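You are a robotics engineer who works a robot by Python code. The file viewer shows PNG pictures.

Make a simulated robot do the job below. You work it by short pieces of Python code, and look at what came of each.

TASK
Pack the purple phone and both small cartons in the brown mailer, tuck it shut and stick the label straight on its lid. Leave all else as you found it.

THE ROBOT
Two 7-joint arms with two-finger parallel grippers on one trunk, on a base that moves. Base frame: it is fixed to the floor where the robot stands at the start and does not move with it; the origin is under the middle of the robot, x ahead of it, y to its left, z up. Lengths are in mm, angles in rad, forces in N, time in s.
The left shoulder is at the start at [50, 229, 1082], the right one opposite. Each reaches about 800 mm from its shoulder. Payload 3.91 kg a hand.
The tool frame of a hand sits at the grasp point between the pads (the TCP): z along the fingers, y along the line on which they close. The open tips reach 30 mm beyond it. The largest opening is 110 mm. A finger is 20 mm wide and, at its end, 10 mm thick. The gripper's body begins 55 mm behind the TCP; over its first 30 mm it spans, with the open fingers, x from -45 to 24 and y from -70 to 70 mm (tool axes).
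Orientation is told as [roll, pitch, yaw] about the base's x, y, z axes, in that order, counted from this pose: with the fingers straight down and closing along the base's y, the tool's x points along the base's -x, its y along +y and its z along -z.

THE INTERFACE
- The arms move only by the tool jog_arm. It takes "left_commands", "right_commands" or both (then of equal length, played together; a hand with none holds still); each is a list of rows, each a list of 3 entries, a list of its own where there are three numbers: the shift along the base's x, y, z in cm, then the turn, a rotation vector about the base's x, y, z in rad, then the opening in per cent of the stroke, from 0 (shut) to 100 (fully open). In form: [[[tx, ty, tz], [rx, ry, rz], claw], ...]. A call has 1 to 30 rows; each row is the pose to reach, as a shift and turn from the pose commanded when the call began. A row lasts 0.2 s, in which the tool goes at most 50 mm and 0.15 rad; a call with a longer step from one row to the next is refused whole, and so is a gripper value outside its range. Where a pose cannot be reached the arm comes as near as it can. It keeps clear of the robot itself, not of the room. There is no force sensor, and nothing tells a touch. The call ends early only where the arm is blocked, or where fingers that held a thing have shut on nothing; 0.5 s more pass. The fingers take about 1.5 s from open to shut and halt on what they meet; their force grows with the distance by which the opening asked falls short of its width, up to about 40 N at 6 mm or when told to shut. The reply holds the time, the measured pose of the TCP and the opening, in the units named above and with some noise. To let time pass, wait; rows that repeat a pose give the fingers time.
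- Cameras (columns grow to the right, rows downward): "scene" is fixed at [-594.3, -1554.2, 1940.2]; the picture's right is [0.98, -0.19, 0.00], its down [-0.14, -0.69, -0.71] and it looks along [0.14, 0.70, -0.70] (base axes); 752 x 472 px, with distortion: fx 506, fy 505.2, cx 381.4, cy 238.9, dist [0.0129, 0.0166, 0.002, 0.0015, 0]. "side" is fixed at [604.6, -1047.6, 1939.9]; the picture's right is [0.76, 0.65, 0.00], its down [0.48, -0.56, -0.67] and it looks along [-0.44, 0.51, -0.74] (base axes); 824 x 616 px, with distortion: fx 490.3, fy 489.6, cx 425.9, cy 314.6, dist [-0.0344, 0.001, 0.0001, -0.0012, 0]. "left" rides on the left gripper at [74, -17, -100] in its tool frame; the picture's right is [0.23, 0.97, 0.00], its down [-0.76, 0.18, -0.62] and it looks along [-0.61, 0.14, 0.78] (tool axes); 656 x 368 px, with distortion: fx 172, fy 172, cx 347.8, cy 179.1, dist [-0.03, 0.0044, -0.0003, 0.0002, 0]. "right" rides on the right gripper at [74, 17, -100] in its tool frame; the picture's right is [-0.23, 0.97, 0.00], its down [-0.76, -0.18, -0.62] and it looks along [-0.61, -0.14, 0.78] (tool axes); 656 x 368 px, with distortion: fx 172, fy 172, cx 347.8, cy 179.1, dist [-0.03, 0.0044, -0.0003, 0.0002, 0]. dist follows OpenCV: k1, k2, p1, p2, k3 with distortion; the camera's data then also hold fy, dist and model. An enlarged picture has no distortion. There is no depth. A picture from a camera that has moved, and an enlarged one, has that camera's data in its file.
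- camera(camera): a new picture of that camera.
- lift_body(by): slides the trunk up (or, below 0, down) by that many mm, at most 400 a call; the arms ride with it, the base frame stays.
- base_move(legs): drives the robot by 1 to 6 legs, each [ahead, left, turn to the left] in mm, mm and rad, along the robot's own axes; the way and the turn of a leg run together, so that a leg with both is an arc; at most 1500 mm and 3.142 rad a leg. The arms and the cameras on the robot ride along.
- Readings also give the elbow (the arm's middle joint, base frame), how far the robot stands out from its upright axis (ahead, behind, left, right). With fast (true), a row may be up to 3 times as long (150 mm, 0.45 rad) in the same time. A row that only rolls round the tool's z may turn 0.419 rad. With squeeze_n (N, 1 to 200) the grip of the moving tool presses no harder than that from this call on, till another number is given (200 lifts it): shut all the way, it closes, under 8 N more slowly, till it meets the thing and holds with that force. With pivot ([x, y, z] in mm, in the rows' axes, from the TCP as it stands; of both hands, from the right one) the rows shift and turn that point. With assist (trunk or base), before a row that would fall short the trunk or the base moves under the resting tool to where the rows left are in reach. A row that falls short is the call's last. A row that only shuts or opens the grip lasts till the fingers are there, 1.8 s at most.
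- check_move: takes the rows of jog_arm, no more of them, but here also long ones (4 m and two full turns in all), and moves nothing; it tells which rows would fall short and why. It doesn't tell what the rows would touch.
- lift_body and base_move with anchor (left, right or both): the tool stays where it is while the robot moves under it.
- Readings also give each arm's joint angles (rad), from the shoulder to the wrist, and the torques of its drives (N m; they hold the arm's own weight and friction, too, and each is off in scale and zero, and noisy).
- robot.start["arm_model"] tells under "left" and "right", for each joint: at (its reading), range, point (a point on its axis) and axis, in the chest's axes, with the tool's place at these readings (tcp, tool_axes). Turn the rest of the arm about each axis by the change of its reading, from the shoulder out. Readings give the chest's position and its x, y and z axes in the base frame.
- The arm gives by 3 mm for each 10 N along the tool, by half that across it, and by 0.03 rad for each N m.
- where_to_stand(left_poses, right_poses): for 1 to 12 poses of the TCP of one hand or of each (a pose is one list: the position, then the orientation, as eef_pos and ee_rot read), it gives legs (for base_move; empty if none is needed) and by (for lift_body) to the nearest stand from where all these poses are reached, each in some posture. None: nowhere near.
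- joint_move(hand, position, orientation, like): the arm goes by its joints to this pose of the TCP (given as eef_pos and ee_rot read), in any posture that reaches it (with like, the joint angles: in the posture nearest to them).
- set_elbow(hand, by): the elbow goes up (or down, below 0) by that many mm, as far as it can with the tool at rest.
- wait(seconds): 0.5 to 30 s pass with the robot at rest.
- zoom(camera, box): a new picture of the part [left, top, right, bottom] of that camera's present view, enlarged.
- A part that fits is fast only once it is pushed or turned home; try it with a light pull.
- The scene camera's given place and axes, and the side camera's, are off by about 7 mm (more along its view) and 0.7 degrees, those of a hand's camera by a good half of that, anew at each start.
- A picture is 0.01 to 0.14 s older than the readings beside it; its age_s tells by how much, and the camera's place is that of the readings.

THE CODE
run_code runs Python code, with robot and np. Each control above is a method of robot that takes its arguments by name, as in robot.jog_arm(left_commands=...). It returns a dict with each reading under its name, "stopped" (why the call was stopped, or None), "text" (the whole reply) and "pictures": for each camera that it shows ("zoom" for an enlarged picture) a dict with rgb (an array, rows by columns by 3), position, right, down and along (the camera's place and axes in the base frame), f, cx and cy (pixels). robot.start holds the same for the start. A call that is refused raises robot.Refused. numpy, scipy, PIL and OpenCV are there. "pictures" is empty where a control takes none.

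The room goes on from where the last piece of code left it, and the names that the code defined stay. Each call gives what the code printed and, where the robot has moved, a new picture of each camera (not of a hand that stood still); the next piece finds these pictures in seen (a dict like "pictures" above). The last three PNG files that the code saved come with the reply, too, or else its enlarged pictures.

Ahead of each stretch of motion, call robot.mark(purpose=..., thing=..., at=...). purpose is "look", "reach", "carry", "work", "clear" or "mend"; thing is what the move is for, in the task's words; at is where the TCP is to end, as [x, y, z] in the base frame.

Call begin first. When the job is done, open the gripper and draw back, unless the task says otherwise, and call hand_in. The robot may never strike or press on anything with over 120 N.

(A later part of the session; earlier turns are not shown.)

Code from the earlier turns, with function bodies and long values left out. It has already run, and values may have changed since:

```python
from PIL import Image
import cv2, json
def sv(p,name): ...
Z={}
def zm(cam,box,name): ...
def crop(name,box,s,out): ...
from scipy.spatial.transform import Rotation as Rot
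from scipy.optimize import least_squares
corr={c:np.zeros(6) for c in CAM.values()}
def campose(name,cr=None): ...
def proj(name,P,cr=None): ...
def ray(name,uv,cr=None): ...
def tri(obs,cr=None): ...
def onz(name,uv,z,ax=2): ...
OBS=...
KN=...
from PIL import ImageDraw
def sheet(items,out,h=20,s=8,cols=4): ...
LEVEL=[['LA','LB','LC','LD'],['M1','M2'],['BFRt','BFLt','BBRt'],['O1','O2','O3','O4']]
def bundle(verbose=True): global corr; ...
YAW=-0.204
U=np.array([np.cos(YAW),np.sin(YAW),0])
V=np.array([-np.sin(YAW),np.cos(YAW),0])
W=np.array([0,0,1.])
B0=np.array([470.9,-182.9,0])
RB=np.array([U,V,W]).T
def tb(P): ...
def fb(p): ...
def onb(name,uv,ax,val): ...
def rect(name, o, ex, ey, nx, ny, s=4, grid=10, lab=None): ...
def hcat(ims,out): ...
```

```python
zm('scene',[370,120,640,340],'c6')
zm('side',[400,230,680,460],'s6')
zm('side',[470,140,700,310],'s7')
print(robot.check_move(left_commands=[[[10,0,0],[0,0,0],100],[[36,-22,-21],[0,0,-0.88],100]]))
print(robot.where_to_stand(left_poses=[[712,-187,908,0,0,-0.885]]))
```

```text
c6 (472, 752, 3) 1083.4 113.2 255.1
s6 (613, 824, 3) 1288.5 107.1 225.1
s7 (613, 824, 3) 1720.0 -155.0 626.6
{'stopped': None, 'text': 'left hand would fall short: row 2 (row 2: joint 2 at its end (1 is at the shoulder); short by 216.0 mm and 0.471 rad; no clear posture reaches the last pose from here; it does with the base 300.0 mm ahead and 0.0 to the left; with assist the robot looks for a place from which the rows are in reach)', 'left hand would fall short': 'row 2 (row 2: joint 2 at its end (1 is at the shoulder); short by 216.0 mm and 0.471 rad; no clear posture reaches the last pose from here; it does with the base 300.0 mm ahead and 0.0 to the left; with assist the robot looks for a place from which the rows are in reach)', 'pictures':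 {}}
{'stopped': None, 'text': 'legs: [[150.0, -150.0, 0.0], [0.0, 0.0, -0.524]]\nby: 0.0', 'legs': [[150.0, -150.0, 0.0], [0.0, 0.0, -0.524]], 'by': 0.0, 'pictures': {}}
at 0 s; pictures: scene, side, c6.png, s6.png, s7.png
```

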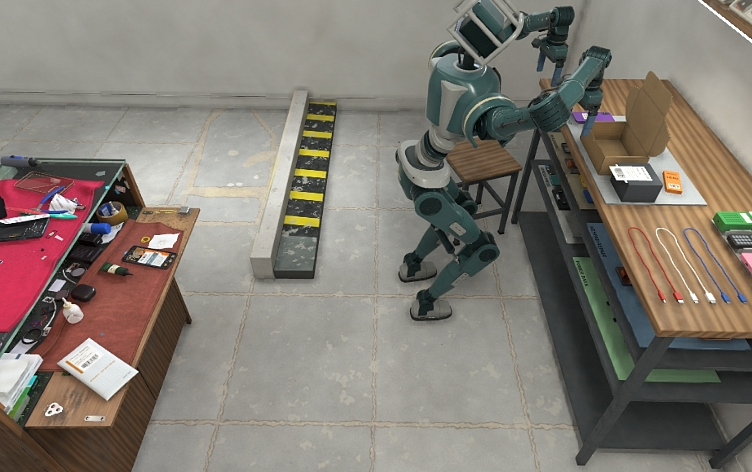

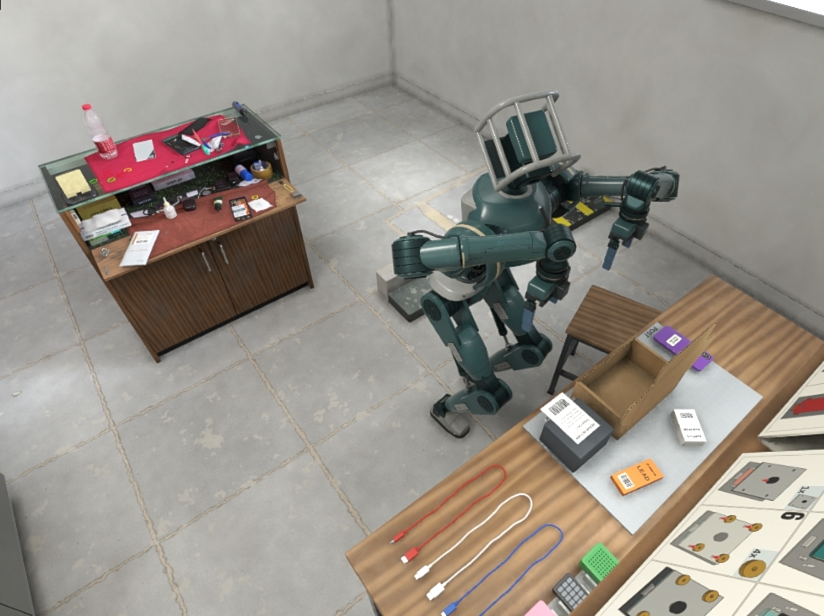

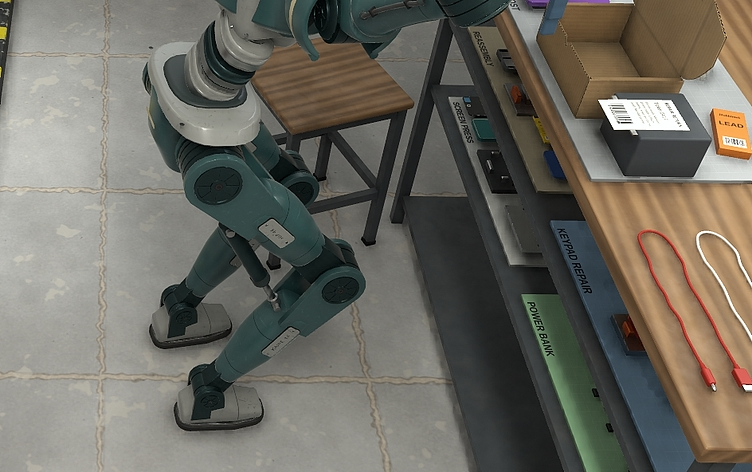

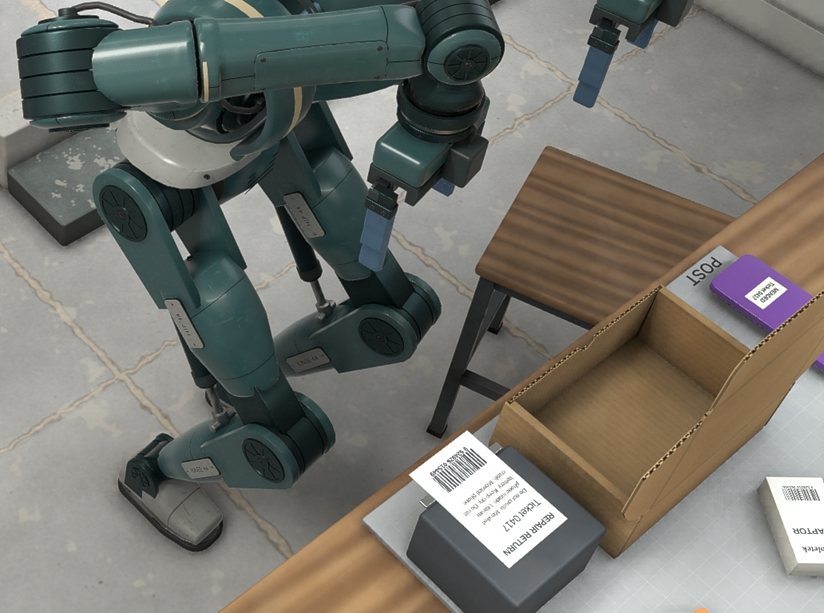

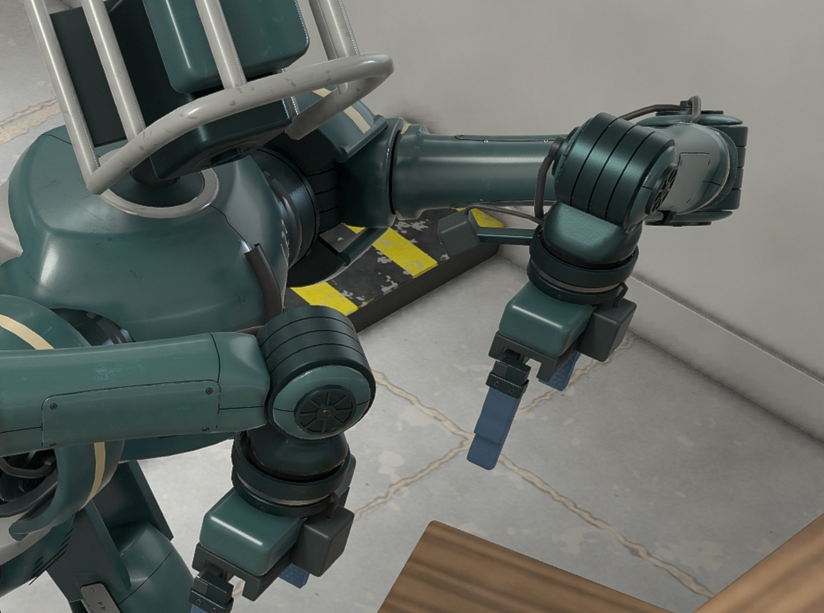

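```python
for lab,o in [('knee R hub',{'c6':(341,289),'s6':(263,457)}),('hip R',{'c6':(218,186),'s6':(123,213)}),('toe R',{'c6':(264,413),'s6':(219,540)}),('stool seat',{'c6':(289,128),'s6':(476,268)})]:
    P,e=tri(o); print(lab,P,tb(P),e)
print('stool feet',onz('c6',(369,244),0),onz('s6',(435,436),0),onz('c6',(273,268),0))
print('table leg',tb(onz('c6',(392,222),0)),'edge',tb(onz('s6',(222,610),872)),tb(onz('s6',(822,155),872)),tb(onz('c0',(86,54),872)),tb(onz('c0',(458,59),872)))
# gripper outline
hcat([rect('c5',[307.1,-282.3,1114.5],[1,0,0],[0,0,-1],(-130,100),(-260,50),s=2.5),rect('s5',[307.1,-282.3,1114.5],[1,0,0],[0,0,-1],(-130,100),(-260,50),s=2.5),rect('s7',[351.3,35.4,1116.5],[1,0,0],[0,0,-1],(-130,100),(-260,50),s=2.5)],'a.png')
zm('side',[560,165,697,275],'s8'); zm('scene',[510,0,635,85],'c7')
```

```text
knee R hub [ 153.4 -194.   431.4] [-308.7  -75.2  431.4] [1.2 1.2]
hip R [-113.8 -178.8  723.3] [-573.4 -114.4  723.3] [0.1 0.1]
toe R [  62.2 -128.6  -10.9] [-411.2  -29.7  -10.9] [8.2 8.2]
stool seat [205.  288.2 449.4] [-355.8  407.5  449.4] [4.3 4.3]
stool feet [494.7 333.2   0. ] [228.9 289.3   0. ] [220.2 295.    0. ]
table leg [ -5.2 597.   -0. ] edge [ -32.8 -429.5  872. ] [-31.8 516.8 872. ] [-38.4 621.4 872. ] [537.5 618.3 872. ]
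s8 (613, 824, 3) 2675.2 -707.2 830.1
c7 (472, 752, 3) 2802.8 -675.2 1321.8
at 0 s; pictures: a.png, s8.png, c7.png
```

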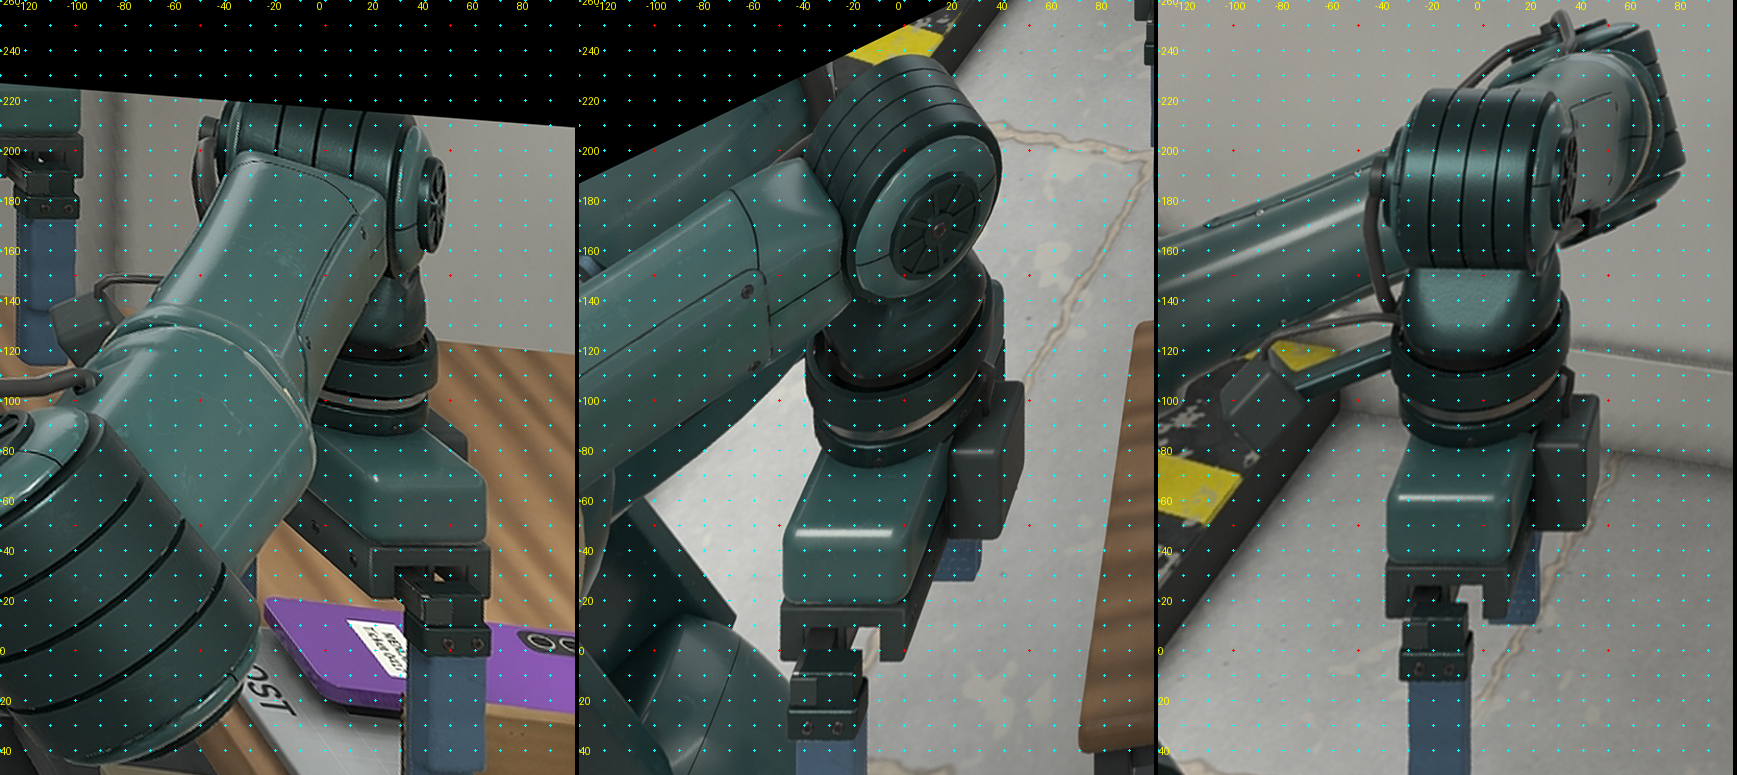

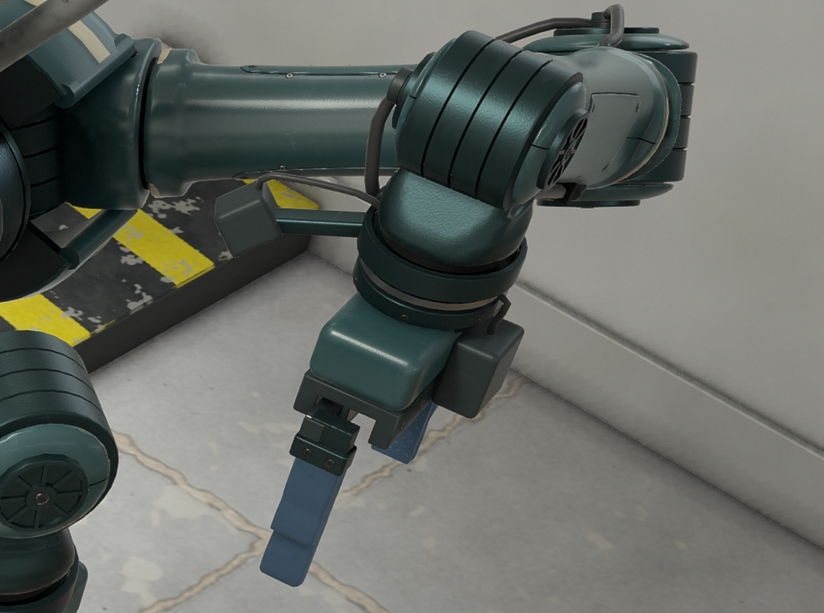

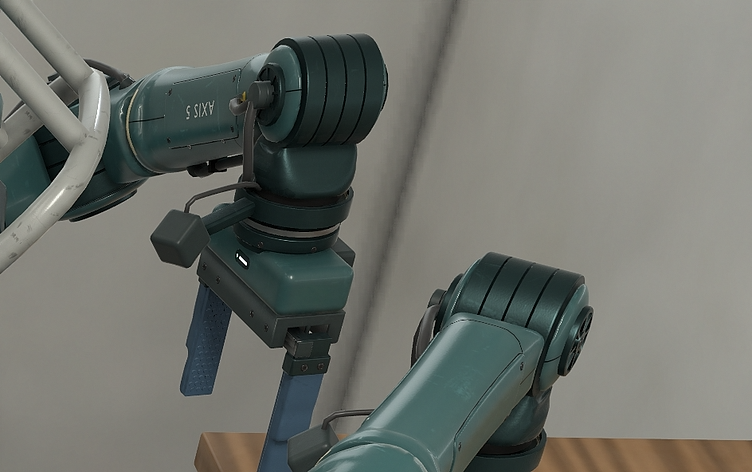

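```python
P,e=tri({'c7':(345,312),'s8':(402,415)}); print('body corner',P-[351.3,35.4,1116.5],e)
P,e=tri({'c7':(277,318),'s8':(305,371)}); print('body corner',P-[351.3,35.4,1116.5],e)
P,e=tri({'c7':(181,239),'s8':(247,217)}); print('cam',P-[351.3,35.4,1116.5],e)
P,e=tri({'c7':(299,369),'s8':(308,452)}); print('screw',P-[351.3,35.4,1116.5],e)
AM=robot.start['arm_model']
def rv(v): return Rot.from_rotvec(v).as_matrix()
def rod(a,t):
    K=np.array([[0,-a[2],a[1]],[a[2],0,-a[0]],[-a[1],a[0],0]]); return np.eye(3)+np.sin(t)*K+(1-np.cos(t))*K@K
for h in AM:
    for k in ('at','range','point','axis','tcp','tool_axes'): AM[h][k]=np.array(AM[h][k],float)
    AM[h]['axis']/=np.linalg.norm(AM[h]['axis'],axis=1)[:,None]
R0=np.diag([-1.,1,-1])
def fk(h,q,ch):
    m=AM[h]; R=ch[1].copy(); t=ch[0].copy(); pts=[];axs=[]
    for i in range(7):
        pts.append(R@m['point'][i]+t); axs.append(R@m['axis'][i])
        Ri=rod(m['axis'][i],q[i]-m['at'][i]); t=t+R@(m['point'][i]-Ri@m['point'][i]); R=R@Ri
    return R@m['tcp']+t,R@m['tool_axes'].T,np.array(pts),np.array(axs)
def ik(h,q,P,R,ch,n=40):
    q=np.array(q,float); lo,hi=AM[h]['range'].T
    for _ in range(n):
        p,r,pts,axs=fk(h,q,ch); e=np.r_[(P-p)/300,Rot.from_matrix(R@r.T).as_rotvec()]
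        if np.linalg.norm(e)<5e-4: break
        J=np.vstack([np.cross(axs,p-pts).T/300,axs.T]); w=np.ones(7)
        for _ in range(2):
            Jw=J*w; dq=w*(Jw.T@np.linalg.solve(Jw@Jw.T+1e-3*np.eye(6),e))
            bad=((q+dq>hi-.03)&(dq>0))|((q+dq<lo+.03)&(dq<0))
            if not bad.any(): break
            w[bad]=.1
        q=np.clip(q+dq*min(1,.3/np.abs(dq).max()),lo+.02,hi-.02)
    return q,np.linalg.norm(e)
def chest_at(u,v,head,z): return (fb([u,v,z]),rv([0,0,YAW+head]))
def Rdown(gam): # fingers down, camera side toward angle gam (deg, mailer frame)
    return rv([0,0,YAW+np.radians(gam-180)])@R0
def boxpts(x,y,z,st=8):
    g=[np.linspace(a,b,max(2,int((b-a)/st)+1)) for a,b in (x,y,z)]
    G=np.stack(np.meshgrid(*g,indexing='ij'),-1); m=np.ones(G.shape[:3],bool); m[1:-1,1:-1,1:-1]=False; return G[m]
FL=np.array([[0,2],[12,5],[30,15],[45,31],[56,46],[66,62],[66,113],[0,138]],float)
HU,HZ=149.5,954.5
def lidpts(th=90,pl=0,pr=0,pt=0,st=6):
    t=np.radians(th); s=np.array([-np.cos(t),0,np.sin(t)]); n=np.array([-np.sin(t),0,-np.cos(t)]); v=np.array([0,1.,0]); o=np.array([HU,0,HZ]); out={}
    out['lid']=np.array([o+a*s+b*v for a in np.linspace(0,145,25) for b in np.linspace(-105,105,36)])
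    d=np.cos(np.radians(pt))*s+np.sin(np.radians(pt))*n
    out['tuck']=np.array([o+145*s+a*d+b*v for a in np.linspace(0,68,12) for b in np.linspace(-101,101,35)])
    for nm,sg,ph in (('fl',1,pl),('fr',-1,pr)):
        d=np.cos(np.radians(ph))*sg*v+np.sin(np.radians(ph))*n
        out[nm]=np.array([o+sg*105*v+r*d+a*s for r in np.linspace(0,66,12) for a in np.linspace(np.interp(r,FL[:6,0],FL[:6,1]),138-25*r/66,20)])
    return {k:fb(p) for k,p in out.items()}
walls=fb(np.vstack([boxpts((0,3),(-117,117),(876,954.5),5),boxpts((148,151),(-117,117),(876,954.5),5),boxpts((0,151),(108.7,117.6),(876,954.5),5),boxpts((0,151),(-117.6,-108.7),(876,954.5),5)]))
disp=fb(boxpts((24,141),(-266,-144),(876,952),6))
def dbox(Q,x,y,z):
    lo=np.array([x[0],y[0],z[0]]);hi=np.array([x[1],y[1],z[1]]); d=np.maximum(lo-Q,Q-hi)
    return (np.linalg.norm(np.maximum(d,0),axis=1)+np.minimum(d.max(1),0)).min()
def dseg(Q,a,b):
    t=np.clip((Q-a)@(b-a)/((b-a)@(b-a)),0,1); return np.linalg.norm(Q-a-t[:,None]*(b-a),axis=1).min()
def handclr(h,P,R,gap,pts):
    Q=(pts-P)@R; sy=-19 if h=='left' else 19; g=gap/2; Qa=Q.copy(); Qa[:,1]=abs(Qa[:,1])
    return {'fing':min(dbox(Qa,(-10,10),(g,g+10),(8,30)),dbox(Qa,(-12,12),(g,g+15),(-55,8))),
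     'body':min(dbox(Q,(-24,24),(-62,62),(-102,-55)),dbox(Q,(-46,-22),(-22,22),(-105,-62))),
     'cam':np.linalg.norm(Q-[83,sy,-111],axis=1).min()-21,'wrist':dseg(Q,np.array([0,0,-125.]),np.array([0,0,-190.]))-45}
def clr(h,q,ch,gap,pts):
    P,R,jp,_=fk(h,q,ch); c=handclr(h,P,R,gap,pts); c['fore']=dseg(pts,jp[3],jp[5])-42; c['upper']=dseg(pts,jp[1],jp[3])-58; return c
rng=np.random.default_rng(0)
def sols(h,P,R,ch,n=40):
    out=[]; lo,hi=AM[h]['range'].T
    for i in range(n):
        q,e=ik(h,rng.uniform(lo,hi),P,R,ch,60)
        if e<2e-3: out.append(q)
    return out
OB=np.vstack(list(lidpts().values())+[walls,disp])
WH=np.mean([onz('s3',uv,898) for uv in [(436,84),(555,86),(629,271),(504,268)]],0); OR=np.mean([onz('s3',uv,889.7) for uv in [(303,365),(381,469),(150,572),(78,458)]],0); print(tb(WH),tb(OR))
def fmt(c): return ' '.join(f'{k}:{v:.0f}' for k,v in c.items())
def fq(q): return '['+' '.join(f'{a:.2f}' for a in q)+']'
for st in [(-260,30,0,1270),(-280,30,-0.15,1270),(-240,30,0,1280)]:
    ch=chest_at(*st); print(st)
    for h,P,R in [('left',[*WH[:2],910],Rdown(-39)),('right',[*OR[:2],909],Rdown(74))]:
        S=sols(h,np.array(P),R,ch,30); S.sort(key=lambda q:tb(fk(h,q,ch)[2][3])[1])
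        for q in S[::2]: print('  ',h,fq(q),tb(fk(h,q,ch)[2][3]),fmt(clr(h,q,ch,75,OB)))
```

```text
body corner [ 23.4 -56.6  75. ] [0.5 0.5]
body corner [-23.2 -58.1  76. ] [1. 1.]
cam [-80.7 -23.7 115.2] [0.7 0.7]
screw [ -6.4 -70.6  46.7] [0.3 0.3]
[237.2  44.4 898. ] [ 236.6 -159.8  889.7]
(-260, 30, 0, 1270)
   left [0.56 -0.38 -0.20 1.21 -0.22 -1.84 2.78] [ -41.   140.  1038.2] fing:44 body:30 cam:143 wrist:43 fore:-41 upper:38
   left [1.63 0.01 -2.31 1.21 -1.19 0.92 0.37] [ 100.3  246.5 1275.4] fing:44 body:30 cam:143 wrist:43 fore:-1 upper:130
   left [1.61 0.03 -2.26 1.21 -1.25 0.95 0.39] [ 100.5  252.5 1268.4] fing:44 body:30 cam:143 wrist:43 fore:0 upper:131
   left [1.55 0.07 -2.15 1.21 -1.37 1.02 0.41] [ 100.1  264.1 1252.7] fing:44 body:30 cam:143 wrist:43 fore:2 upper:132
   left [0.96 0.12 -1.17 1.21 0.90 -1.61 -2.88] [  48.9  278.7 1099.5] fing:44 body:30 cam:143 wrist:43 fore:-20 upper:93
   left [1.13 0.17 -1.44 1.21 1.15 -1.46 -2.78] [  70.4  291.2 1140.3] fing:44 body:30 cam:143 wrist:43 fore:-1 upper:103
   right [1.16 0.64 -1.51 1.47 -1.88 1.36 -0.44] [  30.2 -367.3 1167.5] fing:38 body:21 cam:107 wrist:42 fore:29 upper:180
   right [0.97 0.60 -1.21 1.47 1.09 -1.51 2.64] [  13.5 -359.6 1125.9] fing:38 body:21 cam:107 wrist:42 fore:21 upper:140
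   right [0.91 0.58 -1.12 1.47 1.03 -1.56 2.61] [   7.9 -354.5 1112.3] fing:38 body:21 cam:107 wrist:42 fore:17 upper:126
   right [0.79 0.52 -0.92 1.47 0.89 -1.66 2.54] [  -4.5 -338.9 1083.8] fing:38 body:21 cam:107 wrist:42 fore:9 upper:95
   right [0.56 0.26 -0.44 1.47 0.46 -1.88 2.27] [ -33.3 -269.2 1024.3] fing:38 body:21 cam:107 wrist:42 fore:-18 upper:34
   right [0.52 -0.35 0.29 1.47 -0.47 -1.88 1.60] [ -48.1  -96.9 1025.3] fing:38 body:21 cam:107 wrist:42 fore:-40 upper:28
   right [0.53 -0.38 0.32 1.47 -0.50 -1.87 1.58] [ -47.4  -90.6 1028.5] fing:38 body:21 cam:107 wrist:42 fore:-39 upper:30
(-280, 30, -0.15, 1270)
   left [0.55 -0.38 0.05 1.31 -0.36 -1.85 2.67] [ -48.4  111.3 1034.1] fing:44 body:30 cam:143 wrist:43 fore:-40 upper:35
   left [0.55 -0.38 0.04 1.31 -0.36 -1.86 2.67] [ -48.   112.3 1033.8] fing:44 body:30 cam:143 wrist:43 fore:-39 upper:35
   left [0.55 -0.37 0.03 1.31 2.80 1.86 -0.46] [ -47.2  114.9 1032.8] fing:44 body:30 cam:143 wrist:43 fore:-38 upper:33
   left [0.55 -0.27 -0.10 1.31 -0.19 -1.88 2.78] [ -38.3  139.2 1026.1] fing:44 body:30 cam:143 wrist:43 fore:-41 upper:26
   left [1.63 0.22 -2.26 1.31 -1.30 0.94 0.44] [ 114.2  256.6 1273.7] fing:44 body:30 cam:143 wrist:43 fore:5 upper:134
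   left [0.79 0.21 -0.84 1.31 -2.46 1.75 0.19] [  34.8  263.6 1063.1] fing:44 body:30 cam:143 wrist:43 fore:-38 upper:89
   left [1.04 0.34 -1.29 1.31 -2.07 1.52 0.37] [  73.8  295.6 1124. ] fing:44 body:30 cam:143 wrist:43 fore:-5 upper:98
   left [1.13 0.36 -1.42 1.31 -1.97 1.45 0.41] [  83.4  298.9 1144.6] fing:44 body:30 cam:143 wrist:43 fore:4 upper:105
   left [1.21 0.37 -1.56 1.31 -1.87 1.37 0.44] [  91.6  299.3 1164.9] fing:44 body:30 cam:143 wrist:43 fore:6 upper:113
   right [1.25 0.35 -1.59 1.16 -1.80 1.33 -0.59] [   1.9 -331.7 1174.7] fing:38 body:21 cam:107 wrist:42 fore:23 upper:175
   right [1.41 0.32 -1.90 1.16 -1.56 1.17 -0.57] [  15.7 -326.3 1216.8] fing:38 body:21 cam:107 wrist:42 fore:31 upper:196
   right [1.56 0.25 -2.19 1.17 1.84 -1.00 2.54] [  27.4 -308.5 1255.8] fing:38 body:21 cam:107 wrist:42 fore:37 upper:198
   right [0.91 0.25 -0.96 1.16 0.82 -1.64 2.39] [ -29.2 -300.3 1092. ] fing:38 body:21 cam:107 wrist:42 fore:1 upper:96
   right [0.77 0.11 -0.62 1.16 0.50 -1.77 2.22] [ -44.3 -259.1 1058.2] fing:38 body:21 cam:107 wrist:42 fore:-15 upper:68
   right [0.66 -0.38 0.17 1.16 2.73 1.79 -1.44] [ -58.2 -122.9 1052.6] fing:38 body:21 cam:107 wrist:42 fore:-33 upper:56
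(-240, 30, 0, 1280)
   left [0.48 -0.38 -0.22 1.29 -0.23 -1.85 2.78] [ -40.5  139.5 1035.3] fing:44 body:30 cam:143 wrist:43 fore:-40 upper:35
   left [0.55 -0.20 -0.46 1.29 0.08 -1.87 2.98] [ -17.5  188.6 1031.5] fing:44 body:30 cam:143 wrist:43 fore:-41 upper:48
   left [1.63 0.02 -2.31 1.29 -1.26 0.89 0.46] [ 120.5  251.5 1284. ] fing:44 body:30 cam:143 wrist:43 fore:7 upper:135
   left [0.90 0.15 -1.16 1.29 0.86 -1.63 -2.84] [  58.2  285.8 1095.2] fing:44 body:30 cam:143 wrist:43 fore:-19 upper:91
   left [1.37 0.17 -1.87 1.29 -1.68 1.20 0.49] [ 111.   293.4 1211.5] fing:44 body:30 cam:143 wrist:43 fore:11 upper:135
   left [1.09 0.20 -1.45 1.29 -2.03 1.47 0.41] [  84.3  300.1 1140.1] fing:44 body:30 cam:143 wrist:43 fore:3 upper:104
   left [1.16 0.20 -1.55 1.29 1.20 -1.40 -2.70] [  92.   301.4 1157. ] fing:44 body:30 cam:143 wrist:43 fore:7 upper:110
   right [1.12 0.67 -1.50 1.54 -1.92 1.35 -0.39] [  40.4 -376.2 1170.4] fing:38 body:21 cam:107 wrist:42 fore:32 upper:187
   right [0.90 0.63 -1.17 1.54 1.04 -1.53 2.67] [  19.2 -366.2 1122.6] fing:38 body:21 cam:107 wrist:42 fore:22 upper:140
   right [0.79 0.58 -1.01 1.54 0.94 -1.61 2.61] [   8.4 -355.6 1099.4] fing:38 body:21 cam:107 wrist:42 fore:16 upper:115
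   right [0.75 0.56 -0.93 1.54 0.89 -1.65 2.58] [   3.2 -349.1 1088.5] fing:38 body:21 cam:107 wrist:42 fore:12 upper:103
   right [1.73 0.44 -2.46 1.54 1.81 -0.77 2.79] [  94.8 -319.3 1310.8] fing:38 body:21 cam:107 wrist:42 fore:47 upper:204
   right [0.45 -0.37 0.29 1.54 2.66 1.87 -1.56] [ -46.9  -91.2 1026.2] fing:38 body:21 cam:107 wrist:42 fore:-39 upper:28
   right [0.45 -0.38 0.29 1.54 -0.48 -1.87 1.58] [ -46.9  -90.2 1026.7] fing:38 body:21 cam:107 wrist:42 fore:-39 upper:28
at 0 s; pictures: none, as the robot has not moved
```

```python
def Rt(gam,tilt=0,az=0): # fingers down with camera side at gam; then wrist leaned by tilt toward azimuth az (deg, mailer frame)
    a=YAW+np.radians(az); return rv(np.radians(tilt)*np.array([-np.sin(a),np.cos(a),0]))@Rdown(gam)
def swivel(h,q,P,R,ch,steps=14,d=.2):
    out=[]
    q0,e=ik(h,q,P,R,ch,100)
    if e>2e-3: return out
    for sg in (-1,1):
        q=q0.copy(); L=[]; prev=None
        for i in range(steps):
            p,r,pts,axs=fk(h,q,ch); J=np.vstack([np.cross(axs,p-pts).T/300,axs.T]); n=np.linalg.svd(J)[2][-1]
            n=n*np.sign(n[2])*sg if prev is None else n*np.sign(n@prev); prev=n
            q2,e=ik(h,q+d*n,P,R,ch)
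            if e>2e-3 or np.linalg.norm(q2-q)<d/3: break
            q=q2; L.append(q)
        out=L[::-1]+[q0] if sg<0 else out+L
    return out
for st in [(-290,20,0,1250),(-260,20,0,1260),(-290,0,-.15,1250)]:
    ch=chest_at(*st); print(st)
    for lab,R in [('len20',Rt(51,20,51)),('len30',Rt(51,30,51)),('wid15',Rt(-39,15,-39))]:
        P=np.array([*WH[:2],885])-R[:,2]*30
        S=swivel('left',[1.3,.2,-1.7,1.2,-1.7,1.3,1.],P,R,ch,4,.3)
        for q in S[::2]: print('  ',lab,fq(q),tb(fk('left',q,ch)[2][3]),fmt(clr('left',q,ch,105,OB)))
```

```text
(-290, 20, 0, 1250)
   len20 [1.57 0.07 -2.29 0.90 -0.67 1.07 1.37] [  70.3  255.4 1237.3] fing:32 body:44 cam:131 wrist:76 fore:38 upper:129
   len20 [1.43 0.15 -1.92 0.90 -1.07 1.20 1.50] [  65.1  277.8 1199.6] fing:32 body:44 cam:131 wrist:76 fore:37 upper:132
   len20 [1.26 0.18 -1.53 0.90 -1.45 1.36 1.55] [  53.9  284.6 1156.1] fing:32 body:44 cam:131 wrist:76 fore:21 upper:115
   len20 [1.09 0.14 -1.13 0.90 -1.82 1.54 1.54] [  38.1  273.6 1113.8] fing:32 body:44 cam:131 wrist:76 fore:-1 upper:100
   len20 [0.95 0.03 -0.74 0.90 -2.19 1.71 1.46] [  20.3  245.7 1080.5] fing:32 body:44 cam:131 wrist:76 fore:-23 upper:92
   len30 [1.49 0.06 -2.26 0.71 -0.50 1.21 1.19] [  68.1  253.4 1210.9] fing:32 body:53 cam:144 wrist:91 fore:44 upper:120
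   len30 [1.37 0.13 -1.87 0.71 -0.91 1.30 1.31] [  62.1  269.8 1181.1] fing:32 body:53 cam:144 wrist:91 fore:33 upper:116
   len30 [1.23 0.14 -1.47 0.71 -1.31 1.43 1.37] [  52.2  273.2 1147.4] fing:32 body:53 cam:144 wrist:92 fore:19 upper:104
   len30 [1.09 0.10 -1.06 0.71 -1.70 1.57 1.38] [  39.7  262.6 1115.5] fing:32 body:53 cam:144 wrist:91 fore:2 upper:93
   len30 [0.98 0.01 -0.66 0.71 -2.09 1.71 1.33] [  26.8  239.  1091.2] fing:32 body:53 cam:144 wrist:91 fore:-17 upper:84
   wid15 [1.55 -0.25 -2.51 0.61 -0.75 1.34 -0.03] [  56.9  160.5 1227.3] fing:39 body:48 cam:169 wrist:74 fore:-37 upper:67
   wid15 [1.46 -0.17 -2.13 0.61 -1.17 1.44 0.04] [  59.6  180.7 1204.9] fing:39 body:48 cam:169 wrist:74 fore:-34 upper:68
   wid15 [1.34 -0.12 -1.73 0.61 -1.58 1.57 0.07] [  56.2  191.3 1176.3] fing:39 body:48 cam:169 wrist:74 fore:-31 upper:72
   wid15 [1.21 -0.13 -1.34 0.61 -1.99 1.69 0.04] [  47.1  190.2 1147.1] fing:39 body:48 cam:169 wrist:74 fore:-34 upper:73
   wid15 [1.10 -0.18 -0.95 0.61 -2.41 1.80 -0.04] [  34.2  177.7 1122.8] fing:39 body:48 cam:169 wrist:74 fore:-40 upper:69
(-260, 20, 0, 1260)
   len20 [1.60 0.13 -2.28 1.09 -0.74 0.96 1.47] [  99.5  274.7 1254.9] fing:32 body:44 cam:131 wrist:76 fore:51 upper:143
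   len20 [1.43 0.23 -1.93 1.09 -1.13 1.12 1.60] [  92.1  301.2 1210.2] fing:32 body:44 cam:131 wrist:76 fore:49 upper:144
   len20 [1.23 0.26 -1.55 1.09 -1.48 1.32 1.66] [  77.2  310.  1158.5] fing:32 body:44 cam:131 wrist:76 fore:31 upper:123
   len20 [1.03 0.22 -1.15 1.09 -1.82 1.53 1.64] [  56.4  298.  1108. ] fing:32 body:44 cam:131 wrist:76 fore:6 upper:105
   len20 [0.85 0.10 -0.77 1.09 -2.17 1.72 1.55] [  33.   265.7 1067.3] fing:32 body:44 cam:131 wrist:76 fore:-22 upper:92
   len30 [1.52 0.15 -2.25 0.95 -0.57 1.08 1.27] [  97.7  279.9 1231.5] fing:32 body:53 cam:144 wrist:91 fore:61 upper:139
   len30 [1.37 0.23 -1.88 0.95 -0.96 1.20 1.41] [  88.6  301.2 1192.1] fing:32 body:53 cam:144 wrist:91 fore:50 upper:132
   len30 [1.19 0.25 -1.48 0.95 -1.33 1.36 1.49] [  73.9  306.2 1147.6] fing:32 body:53 cam:144 wrist:92 fore:34 upper:116
   len30 [1.01 0.20 -1.08 0.95 -1.69 1.55 1.50] [  55.5  292.8 1104.8] fing:32 body:53 cam:144 wrist:91 fore:14 upper:100
   len30 [0.87 0.08 -0.70 0.95 -2.06 1.73 1.44] [  36.4  261.9 1071.3] fing:32 body:53 cam:144 wrist:91 fore:-10 upper:87
   wid15 [1.62 -0.19 -2.49 0.86 -0.80 1.22 0.09] [  92.3  177.4 1259. ] fing:39 body:48 cam:169 wrist:74 fore:-9 upper:74
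   wid15 [1.49 -0.08 -2.12 0.86 -1.20 1.37 0.19] [  95.9  207.5 1225.4] fing:39 body:48 cam:169 wrist:74 fore:-8 upper:75
   wid15 [1.33 -0.02 -1.74 0.86 -1.59 1.54 0.22] [  89.8  223.9 1182.7] fing:39 body:48 cam:169 wrist:74 fore:-5 upper:79
   wid15 [1.16 -0.02 -1.36 0.86 -1.98 1.72 0.19] [  75.   223.1 1139.3] fing:39 body:48 cam:169 wrist:74 fore:-11 upper:58
   wid15 [1.00 -0.09 -0.99 0.86 -2.37 1.86 0.08] [  54.5  205.6 1103.1] fing:39 body:48 cam:169 wrist:74 fore:-28 upper:49
(-290, 0, -0.15, 1250)
   len20 [1.64 0.37 -2.30 1.18 -0.76 0.96 1.46] [  99.6  272.3 1257.4] fing:32 body:44 cam:131 wrist:76 fore:51 upper:142
   len20 [1.46 0.47 -1.93 1.18 -1.12 1.12 1.59] [  91.2  299.4 1211.6] fing:32 body:44 cam:131 wrist:76 fore:49 upper:144
   len20 [1.24 0.50 -1.53 1.18 -1.44 1.31 1.65] [  76.8  309.2 1159.6] fing:32 body:44 cam:131 wrist:76 fore:31 upper:123
   len20 [1.02 0.45 -1.11 1.18 -1.75 1.52 1.65] [  57.6  299.4 1107.5] fing:32 body:44 cam:131 wrist:76 fore:7 upper:105
   len20 [0.84 0.32 -0.72 1.18 -2.07 1.73 1.58] [  35.8  269.  1062. ] fing:32 body:44 cam:131 wrist:76 fore:-21 upper:92
   len30 [1.56 0.39 -2.25 1.04 -0.58 1.07 1.26] [  98.4  277.3 1234.7] fing:32 body:53 cam:144 wrist:91 fore:62 upper:138
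   len30 [1.39 0.47 -1.87 1.04 -0.95 1.19 1.40] [  88.3  299.7 1193.7] fing:32 body:53 cam:144 wrist:91 fore:50 upper:132
   len30 [1.19 0.49 -1.46 1.04 -1.29 1.36 1.48] [  73.7  306.  1147.7] fing:32 body:53 cam:144 wrist:92 fore:34 upper:116
   len30 [1.00 0.43 -1.05 1.04 -1.62 1.55 1.51] [  56.2  294.3 1102.1] fing:32 body:53 cam:144 wrist:91 fore:14 upper:100
   len30 [0.85 0.30 -0.65 1.04 -1.96 1.74 1.46] [  37.7  264.1 1063.2] fing:32 body:53 cam:144 wrist:91 fore:-9 upper:87
   wid15 [1.68 0.05 -2.49 1.01 -0.84 1.18 0.11] [ 100.7  176.5 1269.4] fing:39 body:48 cam:169 wrist:74 fore:-2 upper:78
   wid15 [1.54 0.18 -2.12 1.01 -1.22 1.35 0.22] [ 103.6  210.9 1230.9] fing:39 body:48 cam:169 wrist:74 fore:-3 upper:77
   wid15 [1.36 0.25 -1.73 1.01 -1.57 1.54 0.25] [  96.7  229.8 1182.8] fing:39 body:48 cam:169 wrist:74 fore:0 upper:82
   wid15 [1.16 0.24 -1.33 1.01 -1.92 1.73 0.22] [  81.4  230.  1133.5] fing:39 body:48 cam:169 wrist:74 fore:-6 upper:54
   wid15 [0.99 0.16 -0.95 1.01 -2.29 1.90 0.12] [  60.1  211.9 1090.6] fing:39 body:48 cam:169 wrist:74 fore:-33 upper:43
at 0 s; pictures: none, as the robot has not moved
```

```python
ST=dict(robot.start)
def upd(r,show=True):
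    ST.update({k:v for k,v in r.items() if k!='pictures'})
    if r.get('stopped'): print('STOPPED',r['stopped'])
    if show: print(r['text'])
    return r
PH=fb([86.5,251.2,896])
robot.mark(purpose='reach',thing='purple phone',at=[float(PH[0]),float(PH[1]),911.])
upd(robot.lift_body(by=172),False)
t=fb([-275,10,0]); leg=rv([0,0,-YAW/2])@t/0.998
upd(robot.base_move(legs=[[float(leg[0]),float(leg[1]),YAW]]))
print(t)
```

```text
STOPPED stopped in leg 1: the robot was blocked (the scanner: something stands in the base's way); the commanded pose is now the measured one
time: 8.9
left_eef_pos: [535.7, -133.6, 1288.9]
left_ee_rot: [0.001, 0.0, -0.184]
left_finger_gap: 109.7
left_joint angles: [1.845, 0.3, -1.134, 1.747, -1.187, 2.011, -1.548]
left_joint torques: [11.48, 0.02, 6.18, -3.27, 0.02, -0.17, -0.07]
left_elbow: [569.5, 131.1, 1342.2]
right_eef_pos: [433.8, -437.8, 1287.4]
right_ee_rot: [-0.001, 0.0, -0.183]
right_finger_gap: 109.9
right_joint angles: [-0.079, 2.176, 0.621, 2.075, -0.798, 1.656, -2.379]
right_joint torques: [5.6, 5.46, 6.18, -2.11, 0.05, -0.13, -0.09]
right_elbow: [176.1, -587.5, 1438.8]
trunk travel left (down, up): [-474.0, 29.0]
robot x, y, heading: [182.0, -106.5, -0.185]
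stands out: [408.0, 295.0, 366.0, 551.0]
chest position: [183.9, -103.9, 1254.0]
chest axes: [[0.9832, -0.1824, 0.0], [0.1824, 0.9832, 0.0], [0.0, 0.0, 1.0]]
stopped in leg 1: the robot was blocked (the scanner: something stands in the base's way); the commanded pose is now the measured one
[ 203.6 -117.4    0. ]
at 9 s; pictures: scene, right, left, side
```

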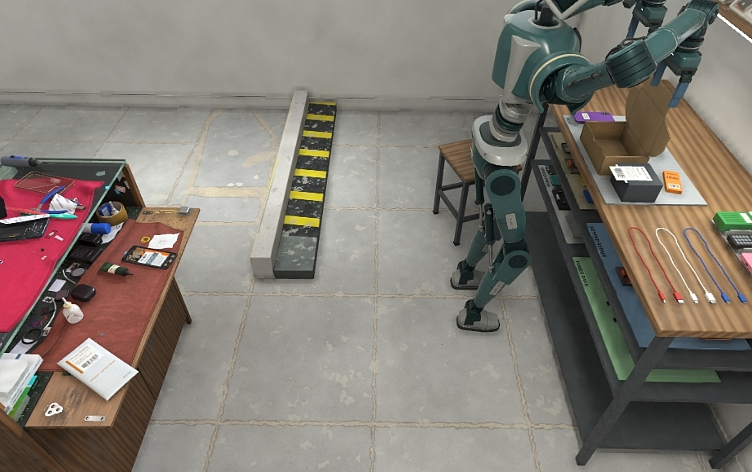

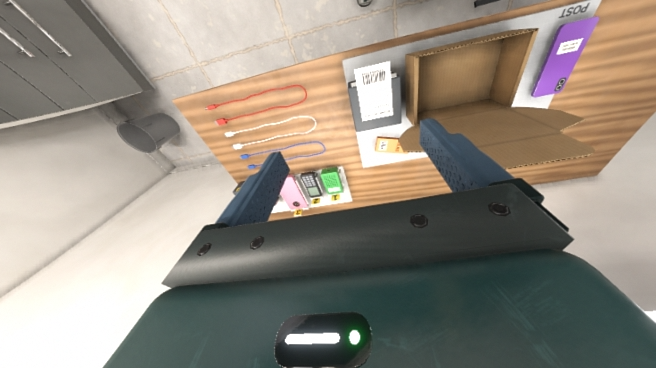

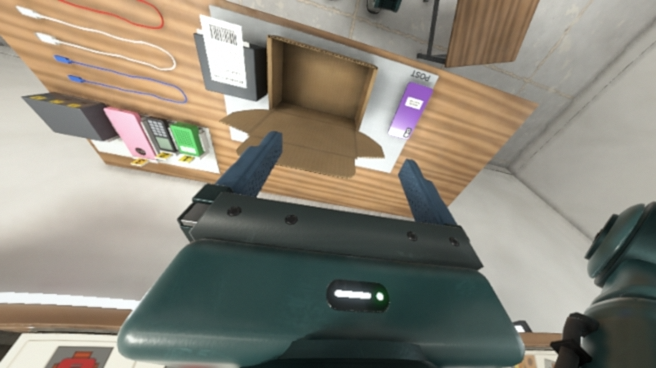

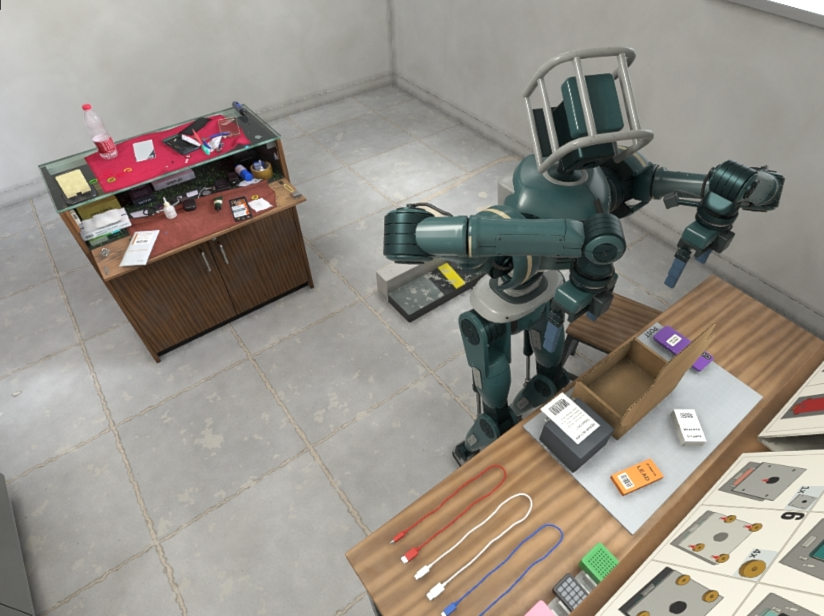

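```python
def chest(): return (np.array(ST['chest position'],float),np.array(ST['chest axes'],float).T)
def pose(h): return np.array(ST[h+'_eef_pos'],float),Rot.from_euler('xyz',ST[h+'_ee_rot']).as_matrix()@R0
def qq(h): return np.array(ST[h+'_joint angles'],float)
print(tb(chest()[0]))
for h in ('left','right'): print(fk(h,qq(h),chest())[0]-pose(h)[0])
zm('left',[190,5,450,165],'l5'); zm('right',[335,0,610,165],'r3'); zm('side',[535,230,725,360],'s9'); zm('scene',[610,30,735,115],'c8')
def tip(h,sg=-1,out=10):
    P,R=pose(h); return P+R@[0,sg*(ST[h+'_finger_gap']/2+out),30]
it=[]
for n in ('l5','r3'):
    for k in ('LB','LD','BFRt','BFLt','M2'): it.append((n,proj(n,tri(OBS[k])[0]),k))
it+=[('s9',proj('s9',tip('left')),'Ltip'),('s9',proj('s9',tip('right')),'Rtip'),('c8',proj('c8',tip('right')),'Rtip'),('l5',proj('l5',tri(OBS['FLtip'])[0]),'FL'),('l5',proj('l5',tri(OBS['FRtip'])[0]),'FR')]
sheet(it,'a.png',cols=5)
```

```text
[-297.1   19.2 1254. ]
[-0.9 -0.1 -0.2]
[0.2 0.5 0.8]
l5 (373, 656, 3) 382.7 393.7 404.3
r3 (373, 656, 3) 368.5 46.7 403.1
s9 (613, 824, 3) 2075.2 -463.0 391.1
c8 (472, 752, 3) 2802.8 -1218.1 1153.2
at 9 s; pictures: s9.png, c8.png, a.png
```

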